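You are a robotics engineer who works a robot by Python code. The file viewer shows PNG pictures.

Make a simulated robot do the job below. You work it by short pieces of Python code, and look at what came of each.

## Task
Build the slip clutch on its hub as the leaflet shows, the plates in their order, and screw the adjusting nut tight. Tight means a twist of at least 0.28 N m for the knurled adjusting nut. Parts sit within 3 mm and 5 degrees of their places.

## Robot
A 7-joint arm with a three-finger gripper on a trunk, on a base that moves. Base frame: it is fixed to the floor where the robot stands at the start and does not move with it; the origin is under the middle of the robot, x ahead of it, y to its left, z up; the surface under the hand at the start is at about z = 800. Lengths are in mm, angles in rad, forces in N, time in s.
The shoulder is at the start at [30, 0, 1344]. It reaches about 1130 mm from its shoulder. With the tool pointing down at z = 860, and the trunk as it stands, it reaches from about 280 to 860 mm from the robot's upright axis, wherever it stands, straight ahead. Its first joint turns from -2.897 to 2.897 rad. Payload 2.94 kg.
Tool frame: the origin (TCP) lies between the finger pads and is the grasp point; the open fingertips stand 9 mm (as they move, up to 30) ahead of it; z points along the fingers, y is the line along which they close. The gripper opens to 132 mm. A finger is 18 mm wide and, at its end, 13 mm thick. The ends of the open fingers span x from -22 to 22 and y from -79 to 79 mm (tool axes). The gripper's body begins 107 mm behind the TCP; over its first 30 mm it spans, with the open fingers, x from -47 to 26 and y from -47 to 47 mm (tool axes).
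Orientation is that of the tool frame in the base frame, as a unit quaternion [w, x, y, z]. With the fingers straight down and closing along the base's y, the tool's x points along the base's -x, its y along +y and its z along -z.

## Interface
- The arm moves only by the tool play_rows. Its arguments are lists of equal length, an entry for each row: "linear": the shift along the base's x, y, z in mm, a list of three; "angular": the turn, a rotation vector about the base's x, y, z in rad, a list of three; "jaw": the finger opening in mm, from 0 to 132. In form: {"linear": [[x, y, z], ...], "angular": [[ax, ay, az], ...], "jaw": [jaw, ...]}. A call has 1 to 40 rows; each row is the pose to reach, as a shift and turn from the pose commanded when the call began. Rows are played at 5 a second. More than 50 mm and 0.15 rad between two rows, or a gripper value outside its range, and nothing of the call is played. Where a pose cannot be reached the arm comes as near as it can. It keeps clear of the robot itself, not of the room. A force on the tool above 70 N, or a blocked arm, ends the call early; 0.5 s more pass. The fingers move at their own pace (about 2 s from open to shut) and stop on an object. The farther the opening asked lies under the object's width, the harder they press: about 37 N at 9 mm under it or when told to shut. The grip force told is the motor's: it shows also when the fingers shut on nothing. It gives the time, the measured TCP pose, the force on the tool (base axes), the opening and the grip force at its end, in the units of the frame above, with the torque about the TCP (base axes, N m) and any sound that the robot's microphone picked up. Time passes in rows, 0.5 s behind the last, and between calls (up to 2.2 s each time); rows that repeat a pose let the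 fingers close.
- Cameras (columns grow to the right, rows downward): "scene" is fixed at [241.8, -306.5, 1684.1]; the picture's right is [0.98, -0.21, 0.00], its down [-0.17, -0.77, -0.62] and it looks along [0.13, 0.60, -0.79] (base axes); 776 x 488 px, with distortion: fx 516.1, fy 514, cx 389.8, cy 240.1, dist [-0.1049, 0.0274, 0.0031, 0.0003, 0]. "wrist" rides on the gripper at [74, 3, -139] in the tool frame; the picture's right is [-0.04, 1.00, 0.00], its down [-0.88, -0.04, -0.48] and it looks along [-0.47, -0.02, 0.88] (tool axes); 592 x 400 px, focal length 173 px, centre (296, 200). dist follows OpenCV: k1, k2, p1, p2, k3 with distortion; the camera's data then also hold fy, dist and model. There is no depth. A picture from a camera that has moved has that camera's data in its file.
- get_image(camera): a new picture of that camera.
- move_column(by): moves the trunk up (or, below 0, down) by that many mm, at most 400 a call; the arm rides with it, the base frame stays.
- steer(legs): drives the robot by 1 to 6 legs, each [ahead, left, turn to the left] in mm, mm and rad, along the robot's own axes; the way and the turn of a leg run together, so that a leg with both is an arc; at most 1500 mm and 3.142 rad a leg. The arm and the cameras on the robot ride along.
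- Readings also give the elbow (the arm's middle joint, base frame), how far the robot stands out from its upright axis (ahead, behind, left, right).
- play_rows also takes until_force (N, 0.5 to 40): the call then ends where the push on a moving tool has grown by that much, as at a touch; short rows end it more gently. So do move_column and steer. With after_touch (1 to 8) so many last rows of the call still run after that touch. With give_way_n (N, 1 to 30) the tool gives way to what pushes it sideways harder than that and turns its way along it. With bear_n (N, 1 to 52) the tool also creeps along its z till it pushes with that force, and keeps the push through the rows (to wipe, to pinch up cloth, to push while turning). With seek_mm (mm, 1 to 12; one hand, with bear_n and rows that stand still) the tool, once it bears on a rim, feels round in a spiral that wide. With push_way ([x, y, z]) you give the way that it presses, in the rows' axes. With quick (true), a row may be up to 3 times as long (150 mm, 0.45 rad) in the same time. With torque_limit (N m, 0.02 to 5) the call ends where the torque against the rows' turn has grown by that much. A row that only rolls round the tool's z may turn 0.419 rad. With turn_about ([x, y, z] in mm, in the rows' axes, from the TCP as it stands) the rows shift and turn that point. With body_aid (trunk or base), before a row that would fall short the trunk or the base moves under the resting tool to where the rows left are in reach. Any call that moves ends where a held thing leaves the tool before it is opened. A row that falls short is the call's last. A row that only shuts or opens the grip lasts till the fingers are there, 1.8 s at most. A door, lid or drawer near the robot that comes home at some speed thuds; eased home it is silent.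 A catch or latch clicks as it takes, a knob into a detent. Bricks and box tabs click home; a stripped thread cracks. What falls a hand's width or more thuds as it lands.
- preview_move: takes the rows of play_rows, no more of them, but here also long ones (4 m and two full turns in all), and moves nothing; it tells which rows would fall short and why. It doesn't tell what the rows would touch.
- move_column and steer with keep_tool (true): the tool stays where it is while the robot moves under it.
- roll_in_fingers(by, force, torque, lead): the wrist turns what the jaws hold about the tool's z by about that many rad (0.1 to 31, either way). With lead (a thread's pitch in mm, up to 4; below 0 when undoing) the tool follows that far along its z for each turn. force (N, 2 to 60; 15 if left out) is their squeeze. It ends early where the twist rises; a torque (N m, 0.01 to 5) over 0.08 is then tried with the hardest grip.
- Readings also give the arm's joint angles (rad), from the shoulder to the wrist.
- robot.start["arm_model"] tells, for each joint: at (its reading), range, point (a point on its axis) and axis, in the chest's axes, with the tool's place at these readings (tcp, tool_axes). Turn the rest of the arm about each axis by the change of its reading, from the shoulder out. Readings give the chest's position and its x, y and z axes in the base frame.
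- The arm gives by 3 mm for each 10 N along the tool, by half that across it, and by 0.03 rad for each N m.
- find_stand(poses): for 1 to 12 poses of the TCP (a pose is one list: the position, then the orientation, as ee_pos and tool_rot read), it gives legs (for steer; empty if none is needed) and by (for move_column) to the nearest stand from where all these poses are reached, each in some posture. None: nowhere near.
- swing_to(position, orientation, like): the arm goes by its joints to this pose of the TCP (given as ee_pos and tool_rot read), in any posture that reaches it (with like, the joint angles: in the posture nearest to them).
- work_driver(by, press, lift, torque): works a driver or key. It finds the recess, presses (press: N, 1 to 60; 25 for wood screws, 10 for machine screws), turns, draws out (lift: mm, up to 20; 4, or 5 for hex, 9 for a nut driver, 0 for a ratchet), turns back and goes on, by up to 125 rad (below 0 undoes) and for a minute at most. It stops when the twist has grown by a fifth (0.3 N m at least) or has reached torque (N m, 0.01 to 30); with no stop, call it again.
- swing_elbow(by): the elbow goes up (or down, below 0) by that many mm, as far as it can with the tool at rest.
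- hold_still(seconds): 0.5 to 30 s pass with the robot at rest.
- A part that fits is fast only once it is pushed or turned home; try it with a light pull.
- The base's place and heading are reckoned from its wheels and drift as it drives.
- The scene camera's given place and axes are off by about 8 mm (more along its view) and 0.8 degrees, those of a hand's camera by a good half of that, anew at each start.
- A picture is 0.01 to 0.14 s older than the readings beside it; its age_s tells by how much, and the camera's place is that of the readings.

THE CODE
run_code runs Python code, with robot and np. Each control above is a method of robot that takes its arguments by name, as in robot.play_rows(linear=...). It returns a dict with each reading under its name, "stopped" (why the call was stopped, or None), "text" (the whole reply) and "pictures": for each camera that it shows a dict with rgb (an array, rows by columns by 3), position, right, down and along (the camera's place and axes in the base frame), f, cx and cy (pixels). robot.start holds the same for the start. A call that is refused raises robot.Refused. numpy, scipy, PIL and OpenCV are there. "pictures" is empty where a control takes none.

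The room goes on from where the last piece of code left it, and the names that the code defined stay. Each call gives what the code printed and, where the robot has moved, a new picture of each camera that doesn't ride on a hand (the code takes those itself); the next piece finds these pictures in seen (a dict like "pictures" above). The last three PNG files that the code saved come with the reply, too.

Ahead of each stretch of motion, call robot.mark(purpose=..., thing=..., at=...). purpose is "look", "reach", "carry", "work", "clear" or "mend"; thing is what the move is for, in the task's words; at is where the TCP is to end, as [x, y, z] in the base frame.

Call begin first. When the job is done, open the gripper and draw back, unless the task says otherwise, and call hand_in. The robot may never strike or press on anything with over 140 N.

Request:
begin()

```text
The code runs in /workdir/runs/start0.
clock: 0.0
ee_pos: [533.9, -74.3, 1160.2]
tool_rot: [0.001, 0.0, 1.0, 0.0]
contact_force: [-0.3, -0.5, 0.6]
wrist_torque: [0.01, 0.03, -0.02]
gripper_width: 132.0
grip_force: 0.1
joint angles: [0.148, 0.12, 0.562, 1.738, 0.002, 0.716, -0.15]
elbow: [225.8, -29.2, 1712.9]
trunk travel left (down, up): [-408.0, 132.0]
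robot x, y, heading: [-1.7, 2.2, -0.002]
stands out: [592.0, 270.0, 295.0, 270.0]
chest position: [5.5, 0.4, 1342.8]
chest axes: [[1.0, 0.0, -0.0042], [0.0, 1.0, -0.0004], [0.0042, 0.0004, 1.0]]
at 0 s; pictures: scene
```

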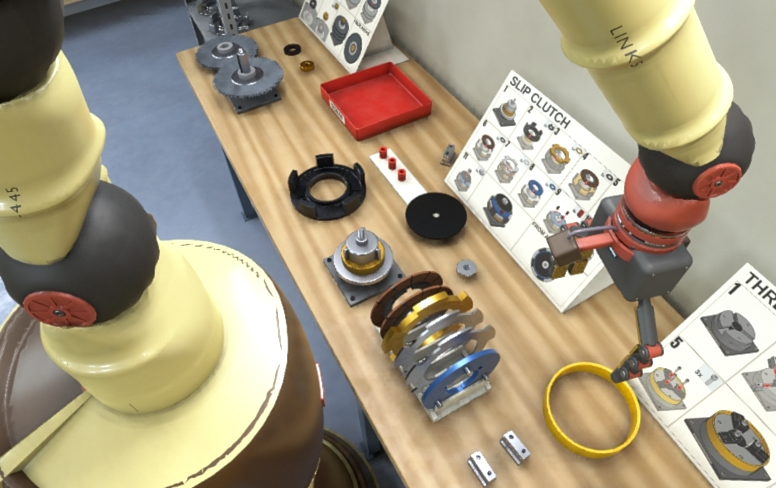

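```python
import numpy as np, cv2
from PIL import Image
print({k:v for k,v in robot.start.items() if k not in('pictures','text')})
s=robot.start['pictures']['scene']
print({k:v for k,v in s.items() if k!='rgb'})
w=robot.get_image(camera='wrist')
print(w.keys())
w=w['pictures']['wrist']
print({k:v for k,v in w.items() if k!='rgb'})
def up(img,k,name,box=None):
    if box: img=img[box[1]:box[3],box[0]:box[2]]
    Image.fromarray(cv2.resize(img,None,fx=k,fy=k,interpolation=cv2.INTER_CUBIC)).save(name)
up(w['rgb'],2,'w.png')
up(s['rgb'],5,'s1.png',(430,60,660,320))
up(s['rgb'],4,'s2.png',(270,130,540,440))
```

```text
{'stopped': None, 'clock': 0.0, 'ee_pos': [533.9, -74.3, 1160.2], 'tool_rot': [0.001, 0.0, 1.0, 0.0], 'contact_force': [-0.3, -0.5, 0.6], 'wrist_torque': [0.01, 0.03, -0.02], 'gripper_width': 132.0, 'grip_force': 0.1, 'joint angles': [0.148, 0.12, 0.562, 1.738, 0.002, 0.716, -0.15], 'elbow': [225.8, -29.2, 1712.9], 'trunk travel left (down, up)': [-408.0, 132.0], 'robot x, y, heading': [-1.7, 2.2, -0.002], 'stands out': [592.0, 270.0, 295.0, 270.0], 'chest position': [5.5, 0.4, 1342.8], 'chest axes': [[1.0, 0.0, -0.0042], [0.0, 1.0, -0.0004], [0.0042, 0.0004, 1.0]], 'arm_model': {'at': [0.1487, 0.12078, 0.56287, 1.73782, 0.00087, 0.71646, -0.14975], 'range': [[-2.86234, 2.86234], [-1.46608, 2.05949], [-0.45379, 1.65806], [0.03491, 2.56563], [-2.86234, 2.86234], [-2.00713, 2.00713], [-3.00197, 3.00197]], 'point': [[25.1, -0.5, -176.8], [24.4, -0.6, 1.2], [50.1, -4.7, 223.3], [221.0, -30.5, 371.1], [338.4, -48.0, 299.7], [522.4, -75.3, 89.4], [522.9, -75.3, 19.4]], 'axis': [[0.0042, 0.0004, -1.0], [0.1482, 0.989, 0.0011], [0.1482, 0.989, 0.0011], [0.1482, 0.989, 0.0011], [0.6554, -0.0974, -0.749], [0.1489, 0.9889, 0.0016], [0.008, 0.0005, -1.0]], 'slides': [False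, False, False, False, False, False, False], 'tcp': [524.5, -75.2, -178.6], 'tool_axes': [[-1.0, -0.0003, -0.008], [-0.0003, 1.0, 0.0005], [0.008, 0.0005, -1.0]]}}
{'position': array([ 241.8, -306.5, 1684.1]), 'right': array([ 0.9775, -0.2109,  0.    ]), 'down': array([-0.1658, -0.7684, -0.6181]), 'along': array([ 0.1304,  0.6042, -0.7861]), 'f': 516.1, 'cx': 389.8, 'cy': 240.1, 'fy': 514.0, 'dist': array([-0.1049,  0.0274,  0.0031,  0.0003,  0.    ]), 'model': 'radial', 'age_s': 0.086}
dict_keys(['stopped', 'text', 'taken', 'pictures'])
{'position': array([ 459.9,  -70. , 1298.3]), 'right': array([ 0.0429,  0.9991, -0.0022]), 'down': array([ 0.8782, -0.0367,  0.4768]), 'along': array([ 0.4763, -0.0225, -0.8789]), 'f': 172.7, 'cx': 296.0, 'cy': 200.0, 'age_s': 0.027}
at 0 s; pictures: w.png, s1.png, s2.png
```

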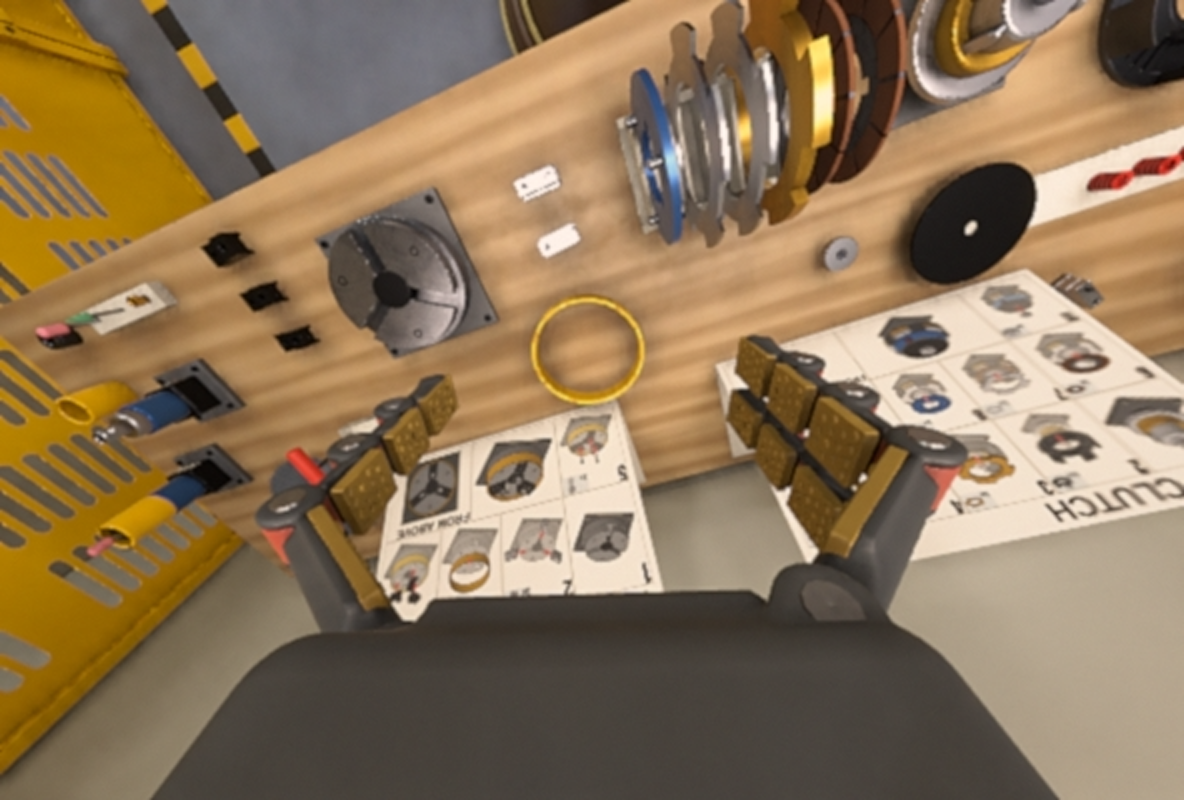

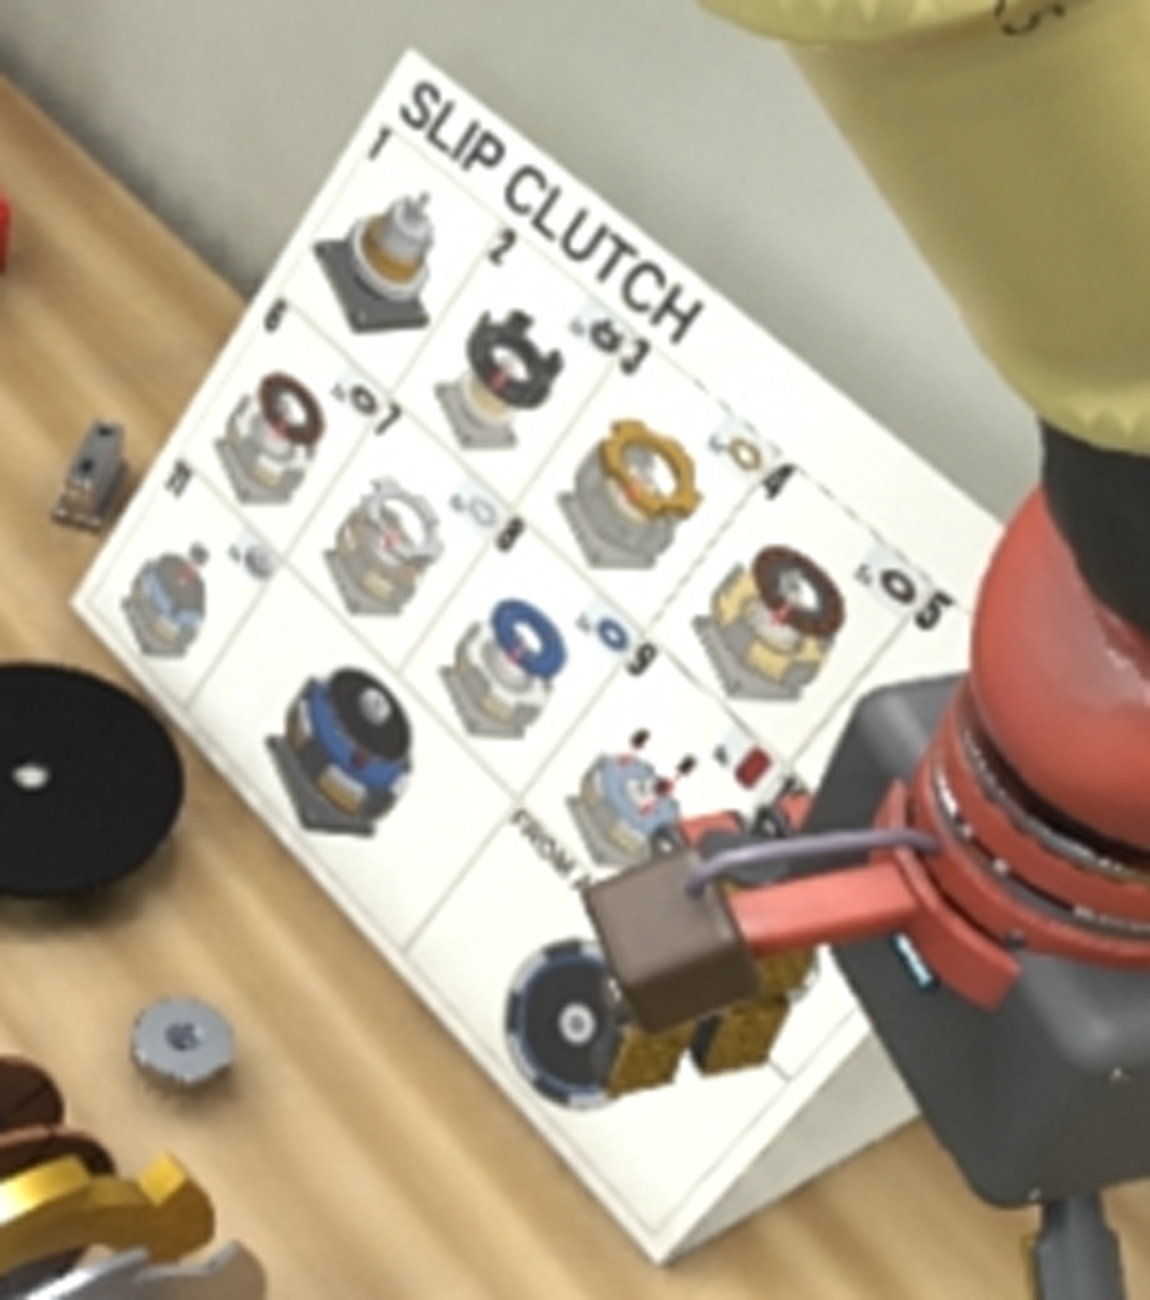

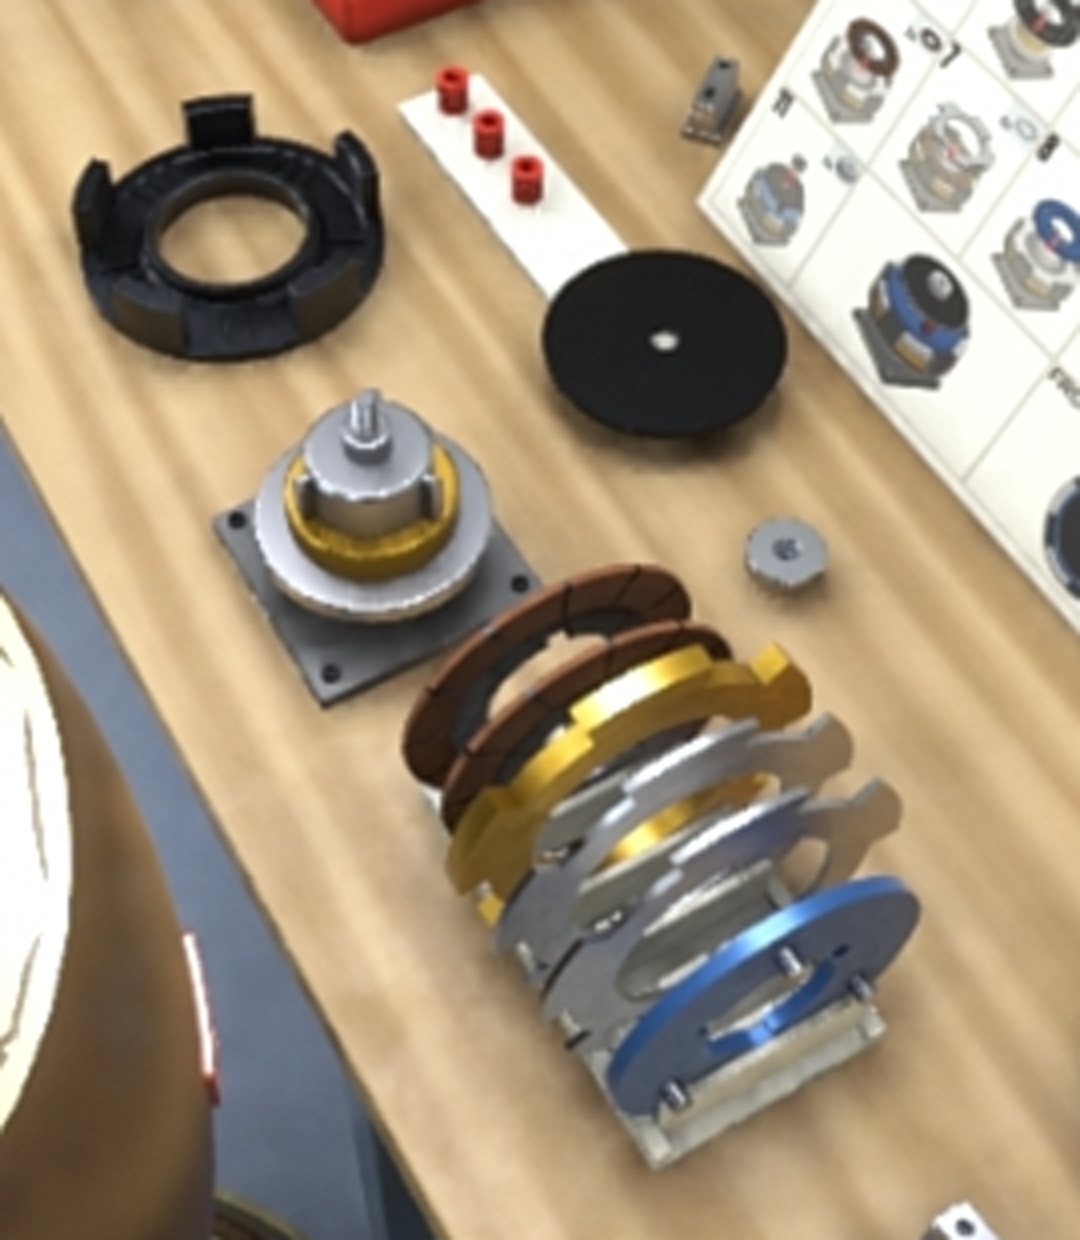

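```python
from scipy.spatial.transform import Rotation as Rot
def camR(c): return np.array([c['right'],c['down'],c['along']]).T
def K(c): return np.array([[c['f'],0,c['cx']],[0,c.get('fy',c['f']),c['cy']],[0,0,1.]])
def D(c): return np.array(c.get('dist',np.zeros(5)),float)
def ray(c,u,v):
    p=cv2.undistortPointsIter(np.array([[[u,v]]],float),K(c),D(c),None,None,(3,50,1e-9))[0,0]
    d=camR(c)@np.array([p[0],p[1],1.]);return d/np.linalg.norm(d)
def onz(c,u,v,z):
    d=ray(c,u,v);o=np.array(c['position']);return o+d*(z-o[2])/d[2]
def proj(c,P):
    P=np.atleast_2d(np.array(P,float));q=(P-np.array(c['position']))@camR(c)
    return cv2.projectPoints(q,np.zeros(3),np.zeros(3),K(c),D(c))[0][:,0]
def tri(obs):
    A=np.zeros((3,3));b=np.zeros(3)
    for c,u,v in obs:
        d=ray(c,u,v);M=np.eye(3)-np.outer(d,d);A+=M;b+=M@np.array(c['position'])
    P=np.linalg.solve(A,b)
    return P,[np.round(proj(c,P)[0]-[u,v],1) for c,u,v in obs]
np.set_printoptions(precision=1,suppress=True)
S0=s;W0=w
print('cap',tri([(s,436,215),(w,485,113.5)]))
print('nut',tri([(s,466.5,267),(w,420.5,126.5)]))
print('spr3',tri([(s,401.5,171),(w,560,89)]))
for n,(u,v,z) in dict(hubtop=(361.5,229,880),base1=(324,259,808),base2=(351,304,808),basket=(328,188,810),rackc=(434,421,800),rackd=(491,388,800),e1=(176,53,800),e2=(408,487,800),lf1=(445,180,800),lf2=(562,312,800)).items():
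    print(n,onz(s,u,v,z))
# top-down ortho of scene
def ortho(c,x0,x1,y0,y1,z,k=1.0):
    xs=np.arange(x1,x0,-1/k);ys=np.arange(y1,y0,-1/k)
    X,Y=np.meshgrid(xs,ys,indexing='ij')
    P=np.stack([X.ravel(),Y.ravel(),np.full(X.size,z)],1)
    uv=proj(c,P).reshape(X.shape+(2,)).astype(np.float32)
    return cv2.remap(c['rgb'],uv[...,0],uv[...,1],cv2.INTER_CUBIC)
Image.fromarray(ortho(s,50,900,-300,900,800,1.0)).save('o.png')
up(w['rgb'],5,'w1.png',(290,0,592,160))
up(w['rgb'][::-1,::-1],6,'w2.png',(0,110,245,280))
```

```text
cap (array([497.5, 400.1, 820.6]), [array([-0.5,  1.9]), array([1.9, 0.8])])
nut (array([517. , 238.3, 838.4]), [array([0.4, 2.3]), array([2.2, 0.1])])
spr3 (array([453.5, 552.8, 819.3]), [array([-0.9,  1.9]), array([2.3, 1.2])])
hubtop [325.4 351.5 880. ]
base1 [241.2 346.5 808. ]
base2 [278.5 225.9 808. ]
basket [277.9 548.9 810. ]
rackc [379.  -31.6 800. ]
rackd [494.4   4.1 800. ]
e1 [-120.2 1269.5  800. ]
e2 [ 310.3 -127.6  800. ]
lf1 [557.4 525.9 800. ]
lf2 [684.4 123.1 800. ]
at 0 s; pictures: o.png, w1.png, w2.png
```

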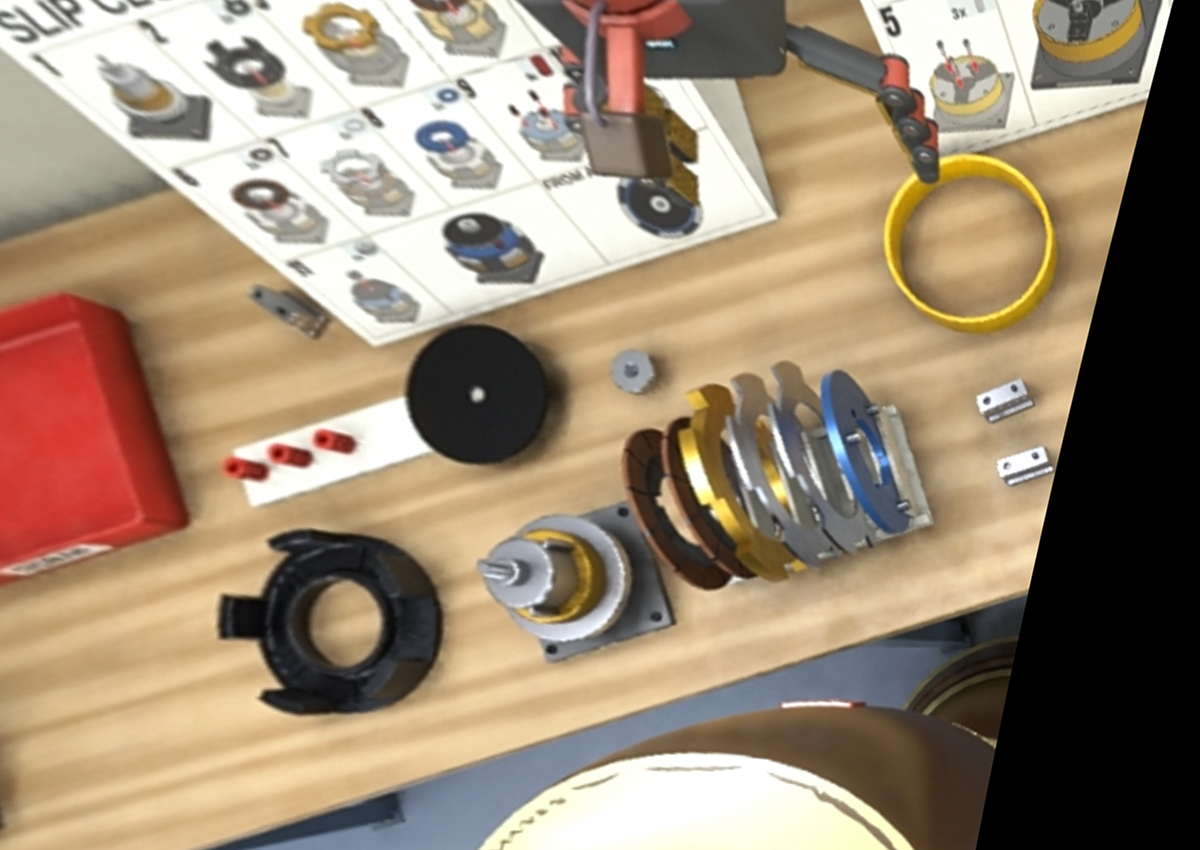

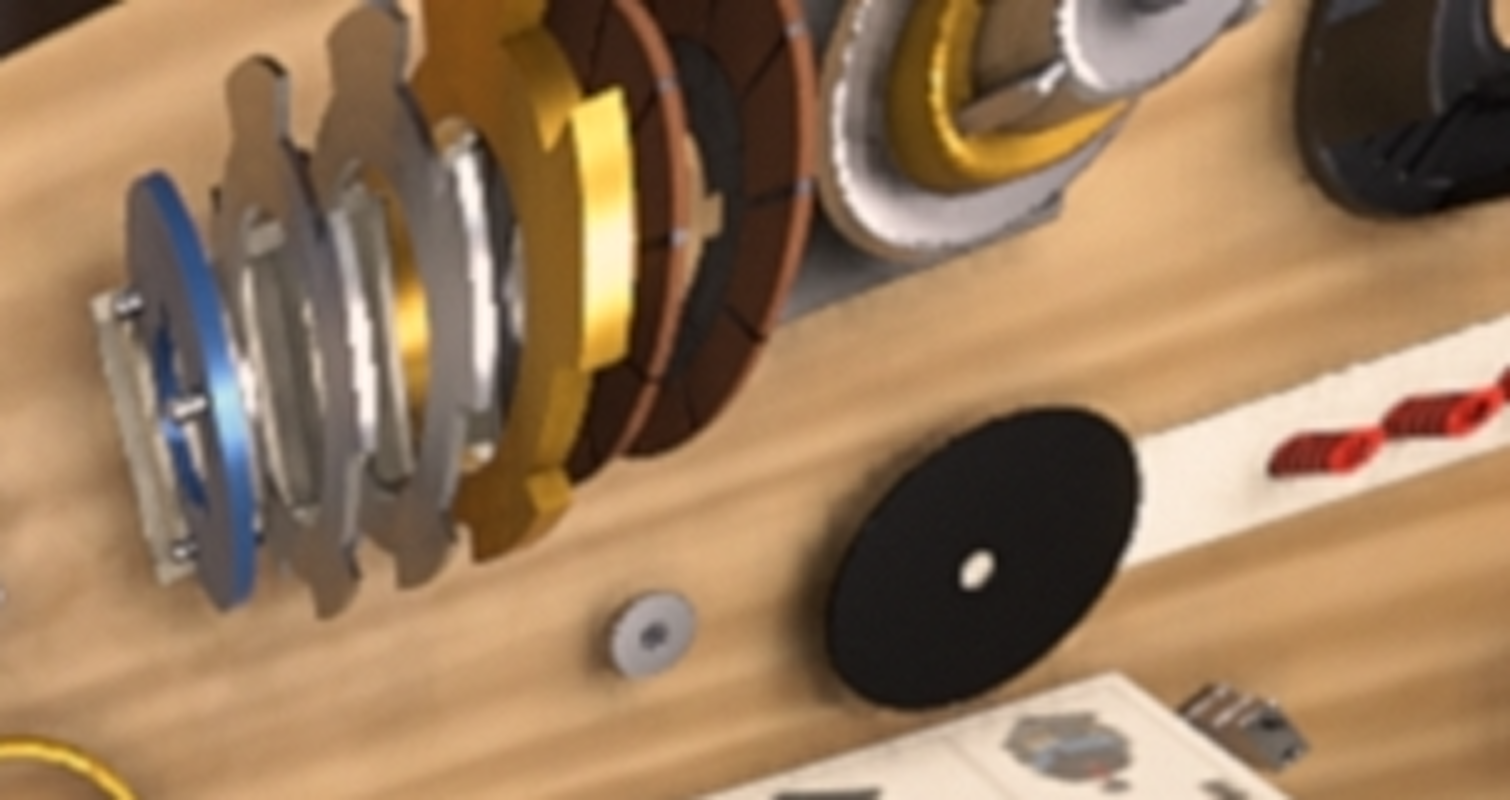

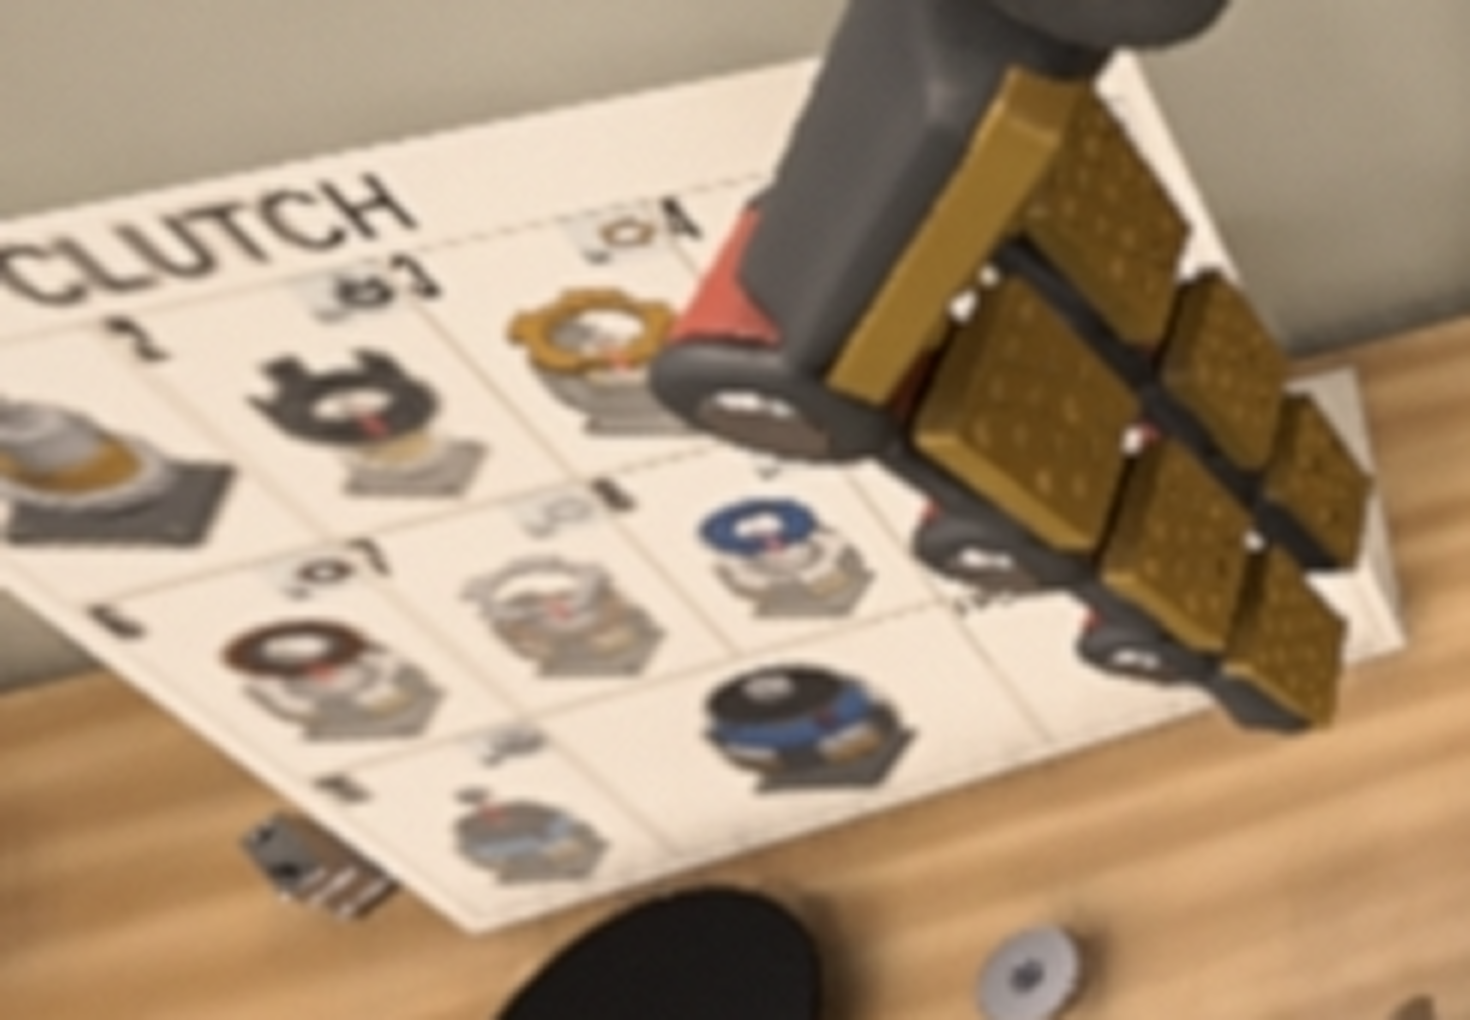

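```python
AM=robot.start['arm_model']
AT=np.array(AM['at']);PT=np.array(AM['point']);AX=np.array(AM['axis']);AX/=np.linalg.norm(AX,axis=1)[:,None];RG=np.array(AM['range'])
T0=np.array(AM['tcp']);R0=np.array(AM['tool_axes']).T
CP=np.array(robot.start['chest position']);CR=np.array(robot.start['chest axes']).T
def fk(q,cp=None):
    cp=CP if cp is None else cp
    R=np.eye(3);t=np.zeros(3);pts=[]
    for i in range(7):
        pts.append(CR@(R@PT[i]+t)+cp)
        Ri=Rot.from_rotvec(AX[i]*(q[i]-AT[i])).as_matrix()
        t=R@(PT[i]-Ri@PT[i])+t;R=R@Ri
    return CR@(R@T0+t)+cp,CR@R@R0,np.array(pts)
def q2R(q): return Rot.from_quat([q[1],q[2],q[3],q[0]]).as_matrix()
def R2q(R):
    x=Rot.from_matrix(R).as_quat();return [float(x[3]),float(x[0]),float(x[1]),float(x[2])]
from scipy.optimize import least_squares
def ik(p,R,q0,cp=None):
    def f(q):
        a,b,_=fk(q,cp);return np.r_[a-p,200*Rot.from_matrix(b@R.T).as_rotvec(),0.3*(q-q0)]
    r=least_squares(f,np.clip(q0,RG[:,0]+1e-3,RG[:,1]-1e-3),bounds=(RG[:,0],RG[:,1]))
    return r.x,np.linalg.norm(r.fun[:6])
def Rz(d): return Rot.from_euler('z',d,degrees=True).as_matrix()
def dirv(d): return np.array([np.cos(np.radians(d)),np.sin(np.radians(d)),0])
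RDOWN=np.diag([-1.,1,-1])
def Rlevel(az,yup):
    z=dirv(az);y=np.array([0,0,1. if yup else -1.]);return np.array([np.cross(y,z),y,z]).T
np.set_printoptions(precision=2,suppress=True)
hub=np.array([320,305,875.])
for az in (-100,-73,-50,-30,-10,17):
  for yup in (1,0):
    R=Rlevel(az,yup);p=hub-65*dirv(az)
    best=[]
    for q5 in (-2,-1,0,1,2):
      for q6 in(-1.5,1.5):
        q,e=ik(p,R,np.array([-1.2,.3,.8,1.6,q5,q6,0]))
        if e<1: best.append(q)
    u={tuple(np.round(q[4:],0)):q for q in best}
    print(az,yup,list(u.values()))
    fs=robot.find_stand(poses=[list(map(float,p))+R2q(R)])
    print('   ',fs['text'][:200])
```

```text
-100 1 []
    legs: [[-75.0, 150.0, 0.0]]
by: -200.0
-100 0 []
    legs: [[-75.0, 150.0, 0.0]]
by: -200.0
-73 1 [array([-1.27,  1.64,  0.24,  0.78, -0.65,  1.97, -1.86]), array([-1.27,  1.58,  0.41,  0.63,  2.48, -2.  ,  1.26])]
    legs: []
by: -300.0
-73 0 [array([-1.27,  1.6 ,  0.35,  0.68, -0.66,  1.98,  1.27]), array([-1.27,  1.63,  0.28,  0.75,  2.49, -1.97, -1.86])]
    legs: []
by: -300.0
-50 1 [array([-1.44,  1.44,  0.44,  1.01, -0.85,  1.74, -1.76]), array([-1.44,  1.36,  0.67,  0.81,  2.28, -1.78,  1.34])]
    legs: [[-75.0, 75.0, 0.0]]
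by: 0.0
-50 0 [array([-1.44,  1.37,  0.64,  0.84, -0.86,  1.77,  1.35]), array([-1.44,  1.43,  0.47,  0.99,  2.29, -1.74, -1.76])]
    legs: [[-75.0, 75.0, 0.0]]
by: 0.0
-30 1 [array([-1.57,  1.31,  0.6 ,  1.18, -1.05,  1.59, -1.61]), array([-1.57,  1.19,  0.9 ,  0.93,  2.09, -1.63,  1.47])]
    legs: [[-75.0, 0.0, 0.0]]
by: 0.0
-30 0 [array([-1.57,  1.2 ,  0.88,  0.95, -1.05,  1.63,  1.47]), array([-1.57,  1.31,  0.61,  1.18,  2.09, -1.59, -1.61])]
    legs: [[-75.0, 0.0, 0.0]]
by: 0.0
-10 1 [array([-1.67,  1.24,  0.75,  1.33, -1.3 ,  1.52, -1.4 ]), array([-1.67,  1.06,  1.13,  1.02,  1.85, -1.55,  1.64])]
    legs: [[0.0, 0.0, 0.262]]
by: 0.0
-10 0 [array([-1.67,  1.05,  1.14,  1.01, -1.29,  1.55,  1.64]), array([-1.67,  1.24,  0.74,  1.34,  1.84, -1.52, -1.39])]
    legs: [[0.0, 0.0, 0.262]]
by: 0.0
17 1 [array([-1.71,  1.25,  0.91,  1.49, -1.71,  1.65, -1.07]), array([-1.71,  0.97,  1.43,  1.08,  1.42, -1.62,  1.9 ])]
    legs: [[-75.0, 0.0, 0.0]]
by: 0.0
17 0 [array([-1.71,  1.24,  0.93,  1.48,  1.43, -1.65, -1.07]), array([-1.71,  0.98,  1.41,  1.1 , -1.72,  1.62,  1.91])]
    legs: [[-75.0, 0.0, 0.0]]
by: 0.0
at 0 s; pictures: scene
```

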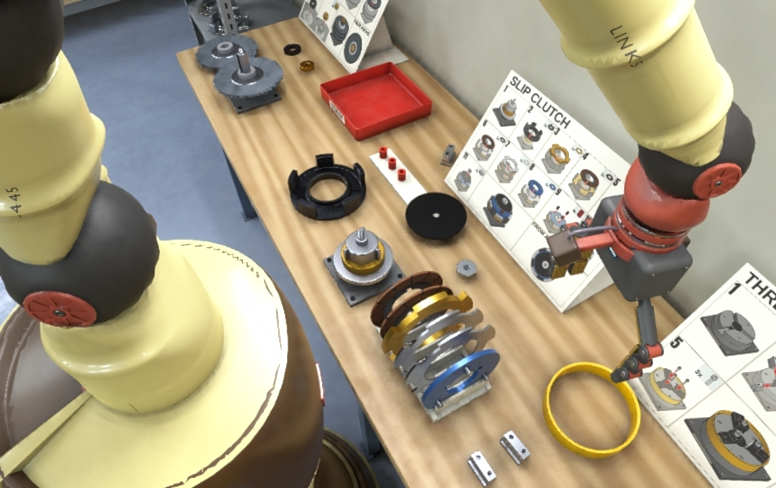

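```python
A=dirv(17.1);B=dirv(107.1);Z=np.array([0,0,1.])
def Rdown(xaz):
    x=dirv(xaz);z=-Z;return np.array([x,np.cross(z,x),z]).T
def P7(p,R): return list(map(float,p))+R2q(R)
for sh in [(-200,150,0),(-250,200,0),(-200,250,0),(-280,250,0),(-250,200,-100),(-200,200,-130),(-200,200,-200)]:
    sh=np.array(sh,float);print('shift',sh)
    L={'az%d'%az:(hub-65*dirv(az),Rlevel(az,1)) for az in(-73,-50,-30,-10,17)}
    L.update(blue=([435,15,960],Rdown(17)),fr=([380,185,960],Rdown(17)),spr=([428,640,835],Rdown(197)),nut=([520,250,830],Rdown(197)),hub=([320,305,930],Rdown(197)))
    out=[]
    for n,(p,R) in L.items():
        p=np.array(p,float)-sh
        fs=robot.find_stand(poses=[P7(p,R)])
        q0=np.array([-.8,1.0,.8,1.2,-1,1.5,-1.6]) if n[0]=='a' else np.array([0,.5,.8,1.2,0,.7,-2.7 if n in('blue','fr') else 0])
        q,e=ik(p,R,q0)
        print('  ',n,fs.get('legs'),fs.get('by'),q,round(e,1))
```

```text
shift [-200.  150.    0.]
   az-73 [] -200.0 [-0.88  1.49  0.47  0.77 -1.03  1.79 -1.92] 0.0
   az-50 [] 0.0 [-0.98  1.27  0.72  1.02 -1.29  1.61 -1.69] 0.0
   az-30 [] 0.0 [-1.01  1.16  0.9   1.18 -1.61  1.57 -1.46] 0.0
   az-10 [] 0.0 [-0.92  1.13  1.03  1.31 -2.02  1.72 -1.27] 0.0
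   az17 [] 0.0 [-0.47  1.07  1.28  1.24 -2.86  2.01 -1.45] 16.7
   blue [] 0.0 [ 0.15  1.01 -0.18  1.93 -0.57  0.3  -3.  ] 43.3
   fr [] 0.0 [-0.11  0.96 -0.18  2.05 -0.32  0.29 -3.  ] 20.5
   spr [[0.0, 375.0, 0.0]] 0.0 [-0.69  1.29  0.39  0.6  -0.    0.86  0.39] 0.0
   nut [[75.0, -75.0, 0.0]] 0.0 [-0.14  1.03  0.64  0.81 -0.    0.66 -0.15] 0.0
   hub [] 0.0 [-0.31  0.39  0.96  1.38 -0.    0.41  0.01] 0.0
shift [-250.  200.    0.]
   az-73 [] -200.0 [-0.76  1.48  0.48  0.78 -1.14  1.75 -1.93] 0.0
   az-50 [] 0.0 [-0.84  1.26  0.74  1.03 -1.43  1.59 -1.68] 0.0
   az-30 [] 0.0 [-0.82  1.16  0.91  1.2  -1.79  1.6  -1.45] 0.0
   az-10 [] 0.0 [-0.66  1.14  1.02  1.32 -2.28  1.8  -1.32] 0.0
   az17 [] 0.0 [-0.35  1.17  1.03  1.39 -2.86  2.01 -1.45] 42.9
   blue [] 0.0 [ 0.19  1.07 -0.18  1.78 -0.6   0.35 -3.  ] 56.5
   fr [] 0.0 [-0.04  1.   -0.18  1.93 -0.38  0.35 -3.  ] 30.8
   spr [[0.0, 375.0, 0.0]] 0.0 [-0.6   1.34  0.34  0.56 -0.    0.9   0.3 ] 0.0
   nut [[75.0, -75.0, 0.0]] -100.0 [-0.07  1.17  0.5   0.69 -0.    0.77 -0.23] 0.0
   hub [] 0.0 [-0.19  0.46  0.92  1.3  -0.    0.47 -0.1 ] 0.0
shift [-200.  250.    0.]
   az-73 [] -100.0 [-0.76  1.34  0.63  0.93 -1.12  1.67 -1.78] 0.0
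   az-50 [] 0.0 [-0.84  1.19  0.85  1.14 -1.43  1.57 -1.54] 0.0
   az-30 [] 0.0 [-0.83  1.13  1.01  1.27 -1.78  1.63 -1.31] 0.0
   az-10 [] 0.0 [-0.61  1.16  1.1   1.37 -2.3   1.91 -1.22] 0.0
   az17 [] 100.0 [-0.3   1.01  1.42  1.16 -2.86  2.01 -1.45] 55.7
   blue [] 0.0 [ 0.29  1.03 -0.18  1.9  -0.71  0.26 -3.  ] 54.7
   fr [] 0.0 [ 0.06  0.95 -0.18  2.08 -0.49  0.24 -3.  ] 28.6
   spr [] -200.0 [-0.58  1.07  0.59  0.78 -0.    0.71  0.28] 0.0
   nut [] -200.0 [-0.    1.01  0.65  0.83 -0.    0.65 -0.3 ] 0.0
   hub [] 0.0 [-0.11  0.35  0.99  1.43 -0.    0.38 -0.18] 0.0
shift [-280.  250.    0.]
   az-73 [] -200.0 [-0.67  1.46  0.51  0.8  -1.22  1.7  -1.92] 0.0
   az-50 [] 0.0 [-0.72  1.25  0.76  1.05 -1.55  1.57 -1.65] 0.0
   az-30 [] 0.0 [-0.67  1.15  0.93  1.21 -1.95  1.63 -1.43] 0.0
   az-10 [] 0.0 [-0.44  1.14  1.02  1.32 -2.5   1.85 -1.37] 0.0
   az17 [] 0.0 [-0.25  1.25  0.85  1.49 -2.86  2.01 -1.45] 64.4
   blue [[75.0, -75.0, 0.0]] 0.0 [ 0.24  1.11 -0.18  1.68 -0.65  0.37 -3.  ] 67.6
   fr [] 0.0 [ 0.03  1.03 -0.18  1.86 -0.45  0.37 -3.  ] 39.6
   spr [[0.0, 375.0, 0.0]] 0.0 [-0.52  1.33  0.35  0.57 -0.    0.89  0.23] 0.0
   nut [[150.0, -150.0, 0.0]] 0.0 [-0.    1.29  0.4   0.6  -0.    0.85 -0.3 ] 0.0
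   hub [] 0.0 [-0.1   0.5   0.89  1.24 -0.    0.51 -0.2 ] 0.0
shift [-250.  200. -100.]
   az-73 [] -100.0 [-0.76  1.19  0.59  0.98 -1.13  1.74 -1.92] 0.0
   az-50 [] 0.0 [-0.84  0.98  0.8   1.24 -1.43  1.59 -1.69] 0.0
   az-30 [] 0.0 [-0.82  0.88  0.95  1.43 -1.79  1.6  -1.46] 0.0
   az-10 [] 0.0 [-0.66  0.86  1.04  1.58 -2.28  1.8  -1.31] 0.0
   az17 [] 0.0 [-0.35  0.87  1.09  1.63 -2.86  2.01 -1.45] 42.9
   blue [] 0.0 [ 0.17  0.89 -0.18  1.84 -0.57  0.46 -3.  ] 67.4
   fr [] 0.0 [-0.06  0.81 -0.18  1.97 -0.35  0.49 -3.  ] 39.2
   spr [[0.0, 375.0, 0.0]] 0.0 [-0.6   1.11  0.43  0.67 -0.    0.94  0.3 ] 0.0
   nut [[75.0, -75.0, 0.0]] 0.0 [-0.07  0.96  0.56  0.8  -0.    0.83 -0.23] 0.0
   hub [] 0.0 [-0.19  0.28  0.86  1.4  -0.    0.6  -0.1 ] 0.0
shift [-200.  200. -130.]
   az-73 [] 0.0 [-0.82  1.04  0.67  1.11 -1.07  1.73 -1.85] 0.0
   az-50 [] 0.0 [-0.92  0.87  0.84  1.36 -1.35  1.58 -1.63] 0.0
   az-30 [] 0.0 [-0.93  0.78  0.98  1.55 -1.68  1.59 -1.4 ] 0.0
   az-10 [] 0.0 [-0.79  0.78  1.08  1.7  -2.14  1.81 -1.22] 0.0
   az17 [[0.0, -75.0, 0.0]] 0.0 [-0.39  0.61  1.4   1.58 -2.86  2.01 -1.45] 35.6
   blue [] 0.0 [ 0.19  0.78 -0.18  1.99 -0.59  0.43 -3.  ] 65.2
   fr [] 0.0 [-0.06  0.7  -0.18  2.12 -0.35  0.47 -3.  ] 37.2
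   spr [[-75.0, 300.0, 0.0]] 0.0 [-0.63  0.89  0.56  0.82 -0.    0.87  0.34] 0.0
   nut [] -100.0 [-0.07  0.74  0.68  0.96 -0.    0.75 -0.22] 0.0
   hub [] 0.0 [-0.21  0.13  0.87  1.56 -0.    0.58 -0.09] 0.0
shift [-200.  200. -200.]
   az-73 [] 0.0 [-0.82  0.88  0.68  1.23 -1.07  1.75 -1.88] 0.0
   az-50 [] 0.0 [-0.92  0.7   0.83  1.5  -1.35  1.59 -1.67] 0.0
   az-30 [] 0.0 [-0.93  0.61  0.95  1.72 -1.68  1.59 -1.44] 0.0
   az-10 [] 0.0 [-0.79  0.6   1.03  1.9  -2.14  1.79 -1.25] 0.0
   az17 [[0.0, -75.0, 0.0]] 0.0 [-0.39  0.46  1.29  1.85 -2.86  2.01 -1.45] 35.6
   blue [] 0.0 [ 0.16  0.67 -0.18  1.99 -0.55  0.55 -3.  ] 75.2
   fr [] 0.0 [-0.08  0.57 -0.18  2.1  -0.33  0.61 -3.  ] 44.4
   spr [[-75.0, 300.0, 0.0]] 0.0 [-0.63  0.78  0.55  0.87 -0.    0.94  0.34] 0.0
   nut [] 0.0 [-0.07  0.63  0.66  1.01 -0.    0.83 -0.22] 0.0
   hub [] 0.0 [-0.21  0.03  0.81  1.59 -0.    0.71 -0.09] 0.0
at 0 s; pictures: scene
```

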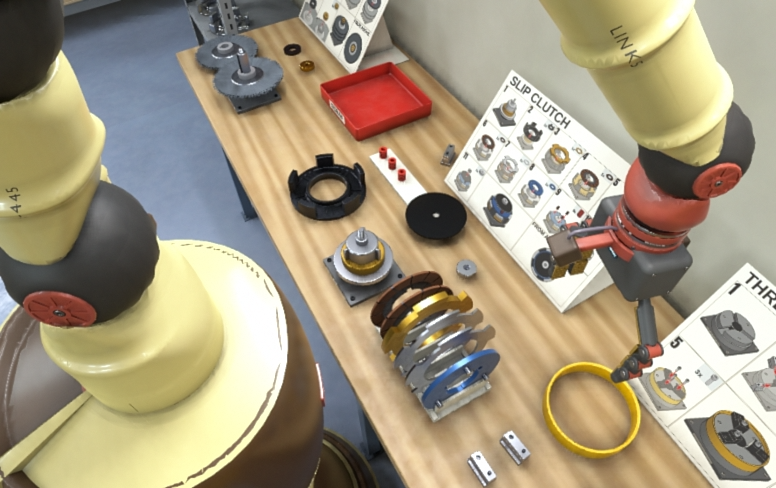

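```python
for sh in [(-190,260,-150),(-200,280,-200),(-220,300,-200),(-170,280,-170)]:
    sh=np.array(sh,float);print('shift',sh)
    L={'az%d'%az:(hub-65*dirv(az),Rlevel(az,0)) for az in(-85,-73,-50,-30,-10,0)}
    L.update(blue=([435,15,1080],Rdown(197)),blue2=([435,15,950],Rdown(197)),fr=([380,185,1100],Rdown(197)),spr=([428,640,835],Rdown(197)),nut=([520,250,830],Rdown(197)),hub=([320,305,900],Rdown(197)),bask=([280,540,860],Rdown(197)),cap=([497,400,840],Rdown(197)))
    out=[]
    for n,(p,R) in L.items():
        p=np.array(p,float)-sh
        fs=robot.find_stand(poses=[P7(p,R)])
        q0=np.array([-.8,1.0,.8,1.2,-1,1.5,1.6]) if n[0]=='a' else np.array([0,.5,.8,1.2,0,.7,0])
        q,e=ik(p,R,q0)
        print('  ',n,fs.get('legs'),fs.get('by'),q,round(e,1))
```

```text
shift [-190.  260. -150.]
   az-85 [] 0.0 [-0.7   1.01  0.65  1.13 -0.99  1.77  1.28] 0.0
   az-73 [] 0.0 [-0.76  0.92  0.74  1.26 -1.12  1.67  1.37] 0.0
   az-50 [] 0.0 [-0.85  0.78  0.9   1.51 -1.42  1.57  1.61] 0.0
   az-30 [] 0.0 [-0.83  0.72  1.02  1.68 -1.77  1.63  1.85] 0.0
   az-10 [[0.0, -75.0, 0.0]] 0.0 [-0.6   0.77  1.09  1.82 -2.3   1.94  1.96] 0.0
   az0 [[-75.0, 0.0, 0.0]] 0.0 [-0.3   0.51  1.46  1.63 -2.81  2.01  1.71] 0.0
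   blue [] 0.0 [ 0.39  0.28  0.61  1.19 -0.    1.06 -0.69] 0.0
   blue2 [] 0.0 [ 0.39  0.4   0.71  1.18 -0.    0.85 -0.69] 0.0
   fr [] 0.0 [ 0.14  0.02  0.68  1.47 -0.    0.98 -0.43] 0.0
   spr [] 0.0 [-0.57  0.73  0.66  0.96 -0.    0.8   0.28] 0.0
   nut [] 0.0 [ 0.01  0.68  0.7   1.01 -0.    0.75 -0.31] 0.0
   hub [] 0.0 [-0.09  0.11  0.9   1.6  -0.    0.54 -0.2 ] 0.0
   bask [] 0.0 [-0.57  0.25  0.9   1.46 -0.    0.53  0.27] 0.0
   cap [] 0.0 [-0.21  0.64  0.71  1.04 -0.    0.75 -0.09] 0.0
shift [-200.  280. -200.]
   az-85 [] 0.0 [-0.66  0.89  0.67  1.22 -1.03  1.76  1.26] 0.0
   az-73 [] 0.0 [-0.72  0.79  0.75  1.37 -1.16  1.67  1.35] 0.0
   az-50 [] 0.0 [-0.79  0.65  0.88  1.63 -1.48  1.57  1.59] 0.0
   az-30 [] 0.0 [-0.76  0.6   0.99  1.83 -1.85  1.65  1.83] 0.0
   az-10 [[-75.0, 0.0, 0.0]] 0.0 [-0.47  0.65  1.05  1.97 -2.42  1.98  1.9 ] 0.0
   az0 [[-75.0, 0.0, 0.0]] 0.0 [-0.22  0.42  1.34  1.83 -2.86  2.01  1.69] 6.4
   blue [] 0.0 [ 0.41  0.31  0.55  1.11 -0.    1.17 -0.71] 0.0
   blue2 [] 0.0 [ 0.41  0.4   0.65  1.14 -0.    0.95 -0.71] 0.0
   fr [] 0.0 [ 0.17  0.02  0.63  1.4  -0.    1.09 -0.47] 0.0
   spr [] 0.0 [-0.54  0.64  0.65  1.   -0.    0.85  0.25] 0.0
   nut [] 0.0 [ 0.04  0.63  0.67  1.02 -0.    0.83 -0.34] 0.0
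   hub [] 0.0 [-0.05  0.05  0.84  1.61 -0.    0.64 -0.25] 0.0
   bask [] 0.0 [-0.52  0.17  0.86  1.51 -0.    0.61  0.23] 0.0
   cap [] 0.0 [-0.18  0.58  0.69  1.06 -0.    0.82 -0.12] 0.0
shift [-220.  300. -200.]
   az-85 [] 0.0 [-0.61  0.9   0.66  1.21 -1.08  1.75  1.25] 0.0
   az-73 [] 0.0 [-0.67  0.8   0.74  1.36 -1.21  1.66  1.34] 0.0
   az-50 [] 0.0 [-0.72  0.65  0.88  1.63 -1.55  1.57  1.59] 0.0
   az-30 [] 0.0 [-0.66  0.6   0.98  1.83 -1.95  1.67  1.82] 0.0
   az-10 [] 0.0 [-0.33  0.64  1.04  1.96 -2.58  2.    1.83] 0.0
   az0 [[-75.0, 0.0, 0.0]] 0.0 [-0.18  0.5   1.22  1.87 -2.86  2.01  1.69] 16.4
   blue [] 100.0 [ 0.43  0.39  0.51  1.03 -0.    1.21 -0.72] 0.0
   blue2 [] 0.0 [ 0.43  0.47  0.61  1.07 -0.    0.99 -0.72] 0.0
   fr [] 0.0 [ 0.2   0.08  0.61  1.34 -0.    1.11 -0.5 ] 0.0
   spr [] 0.0 [-0.5   0.66  0.64  0.98 -0.    0.86  0.21] 0.0
   nut [[75.0, -75.0, 0.0]] 0.0 [ 0.07  0.69  0.62  0.96 -0.    0.87 -0.37] 0.0
   hub [] 0.0 [-0.01  0.09  0.83  1.56 -0.    0.66 -0.29] 0.0
   bask [] 0.0 [-0.47  0.19  0.86  1.48 -0.    0.62  0.18] 0.0
   cap [] 0.0 [-0.14  0.62  0.66  1.01 -0.    0.85 -0.15] 0.0
shift [-170.  280. -170.]
   az-85 [] 0.0 [-0.69  0.92  0.7   1.23 -0.99  1.74  1.32] 0.0
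   az-73 [] 0.0 [-0.76  0.83  0.78  1.36 -1.12  1.65  1.41] 0.0
   az-50 [] 0.0 [-0.85  0.71  0.92  1.6  -1.42  1.56  1.65] 0.0
   az-30 [] 0.0 [-0.84  0.67  1.04  1.77 -1.77  1.64  1.9 ] 0.0
   az-10 [[-75.0, 0.0, 0.0]] 0.0 [-0.56  0.74  1.1   1.9  -2.31  2.    2.  ] 0.0
   az0 [[-75.0, 0.0, 0.0]] 0.0 [-0.24  0.36  1.57  1.66 -2.86  2.01  1.69] 3.4
   blue [] 0.0 [ 0.43  0.24  0.61  1.21 -0.    1.08 -0.73] 0.0
   blue2 [] 0.0 [ 0.43  0.35  0.71  1.22 -0.    0.86 -0.73] 0.0
   fr [] 0.0 [ 0.18 -0.04  0.67  1.5  -0.    1.01 -0.48] 0.0
   spr [] 0.0 [-0.57  0.62  0.71  1.05 -0.    0.77  0.27] 0.0
   nut [] 0.0 [ 0.05  0.59  0.73  1.08 -0.    0.74 -0.34] 0.0
   hub [] 0.0 [-0.05  0.04  0.88  1.68 -0.    0.54 -0.24] 0.0
   bask [] 0.0 [-0.55  0.16  0.91  1.55 -0.    0.52  0.26] 0.0
   cap [] 0.0 [-0.19  0.54  0.75  1.12 -0.    0.73 -0.11] 0.0
at 0 s; pictures: scene
```

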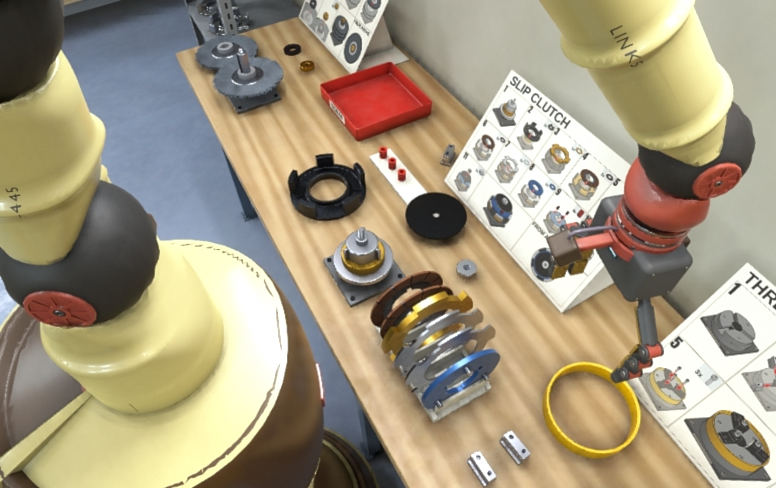

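```python
print('gold top',tri([(S0,428,298),(W0,411,45)]),'blue top',tri([(S0,463,361),(W0,337,80)]))
LOG=[]
def snap(tag,r=None):
    g=robot.get_image(camera='wrist');c=g['pictures']['wrist']
    c['tag']=tag
    if r is not None: c['ee']=np.array(r['ee_pos']);c['R']=q2R(r['tool_rot']);c['jaw']=r['gripper_width']
    LOG.append(c);return c
robot.mark(purpose='reach',thing='clutch basket',at=[344,186,1160])
r=robot.steer(legs=[[-190,260,0]])
print(r['text'])
W1=snap('afterdrive',r)
print({k:v for k,v in W1.items() if k!='rgb'})
up(W1['rgb'],2.5,'w.png')
```

```text
gold top (array([391.62,  95.55, 988.73]), [array([1.1, 3.1]), array([ 4.5, -1.4])]) blue top (array([423.65,   0.05, 952.28]), [array([0.8, 0.8]), array([ 0.9, -0.7])])
clock: 2.6
ee_pos: [350.3, 179.2, 1157.8]
tool_rot: [0.0, -0.001, 1.0, 0.0]
contact_force: [-0.9, -0.8, -0.8]
wrist_torque: [0.01, 0.01, -0.02]
gripper_width: 132.0
grip_force: 0.1
joint angles: [0.15, 0.124, 0.562, 1.733, 0.0, 0.719, -0.148]
elbow: [42.0, 221.6, 1714.1]
trunk travel left (down, up): [-408.0, 132.0]
robot x, y, heading: [-188.2, 254.3, -0.002]
stands out: [594.0, 271.0, 294.0, 270.0]
chest position: [-179.4, 252.7, 1342.1]
chest axes: [[1.0, 0.0016, -0.0048], [-0.0016, 1.0, 0.0002], [0.0048, -0.0002, 1.0]]
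{'position': array([ 276.4,  182.5, 1297.6]), 'right': array([ 0.04,  1.  , -0.  ]), 'down': array([ 0.88, -0.04,  0.47]), 'along': array([ 0.47, -0.02, -0.88]), 'f': 172.7, 'cx': 296.0, 'cy': 200.0, 'age_s': 0.02, 'tag': 'afterdrive', 'ee': array([ 350.3,  179.2, 1157.8]), 'R': array([[-1., -0.,  0.],
       [-0.,  1.,  0.],
       [-0.,  0., -1.]]), 'jaw': 132.0}
at 3 s; pictures: scene, w.png
```

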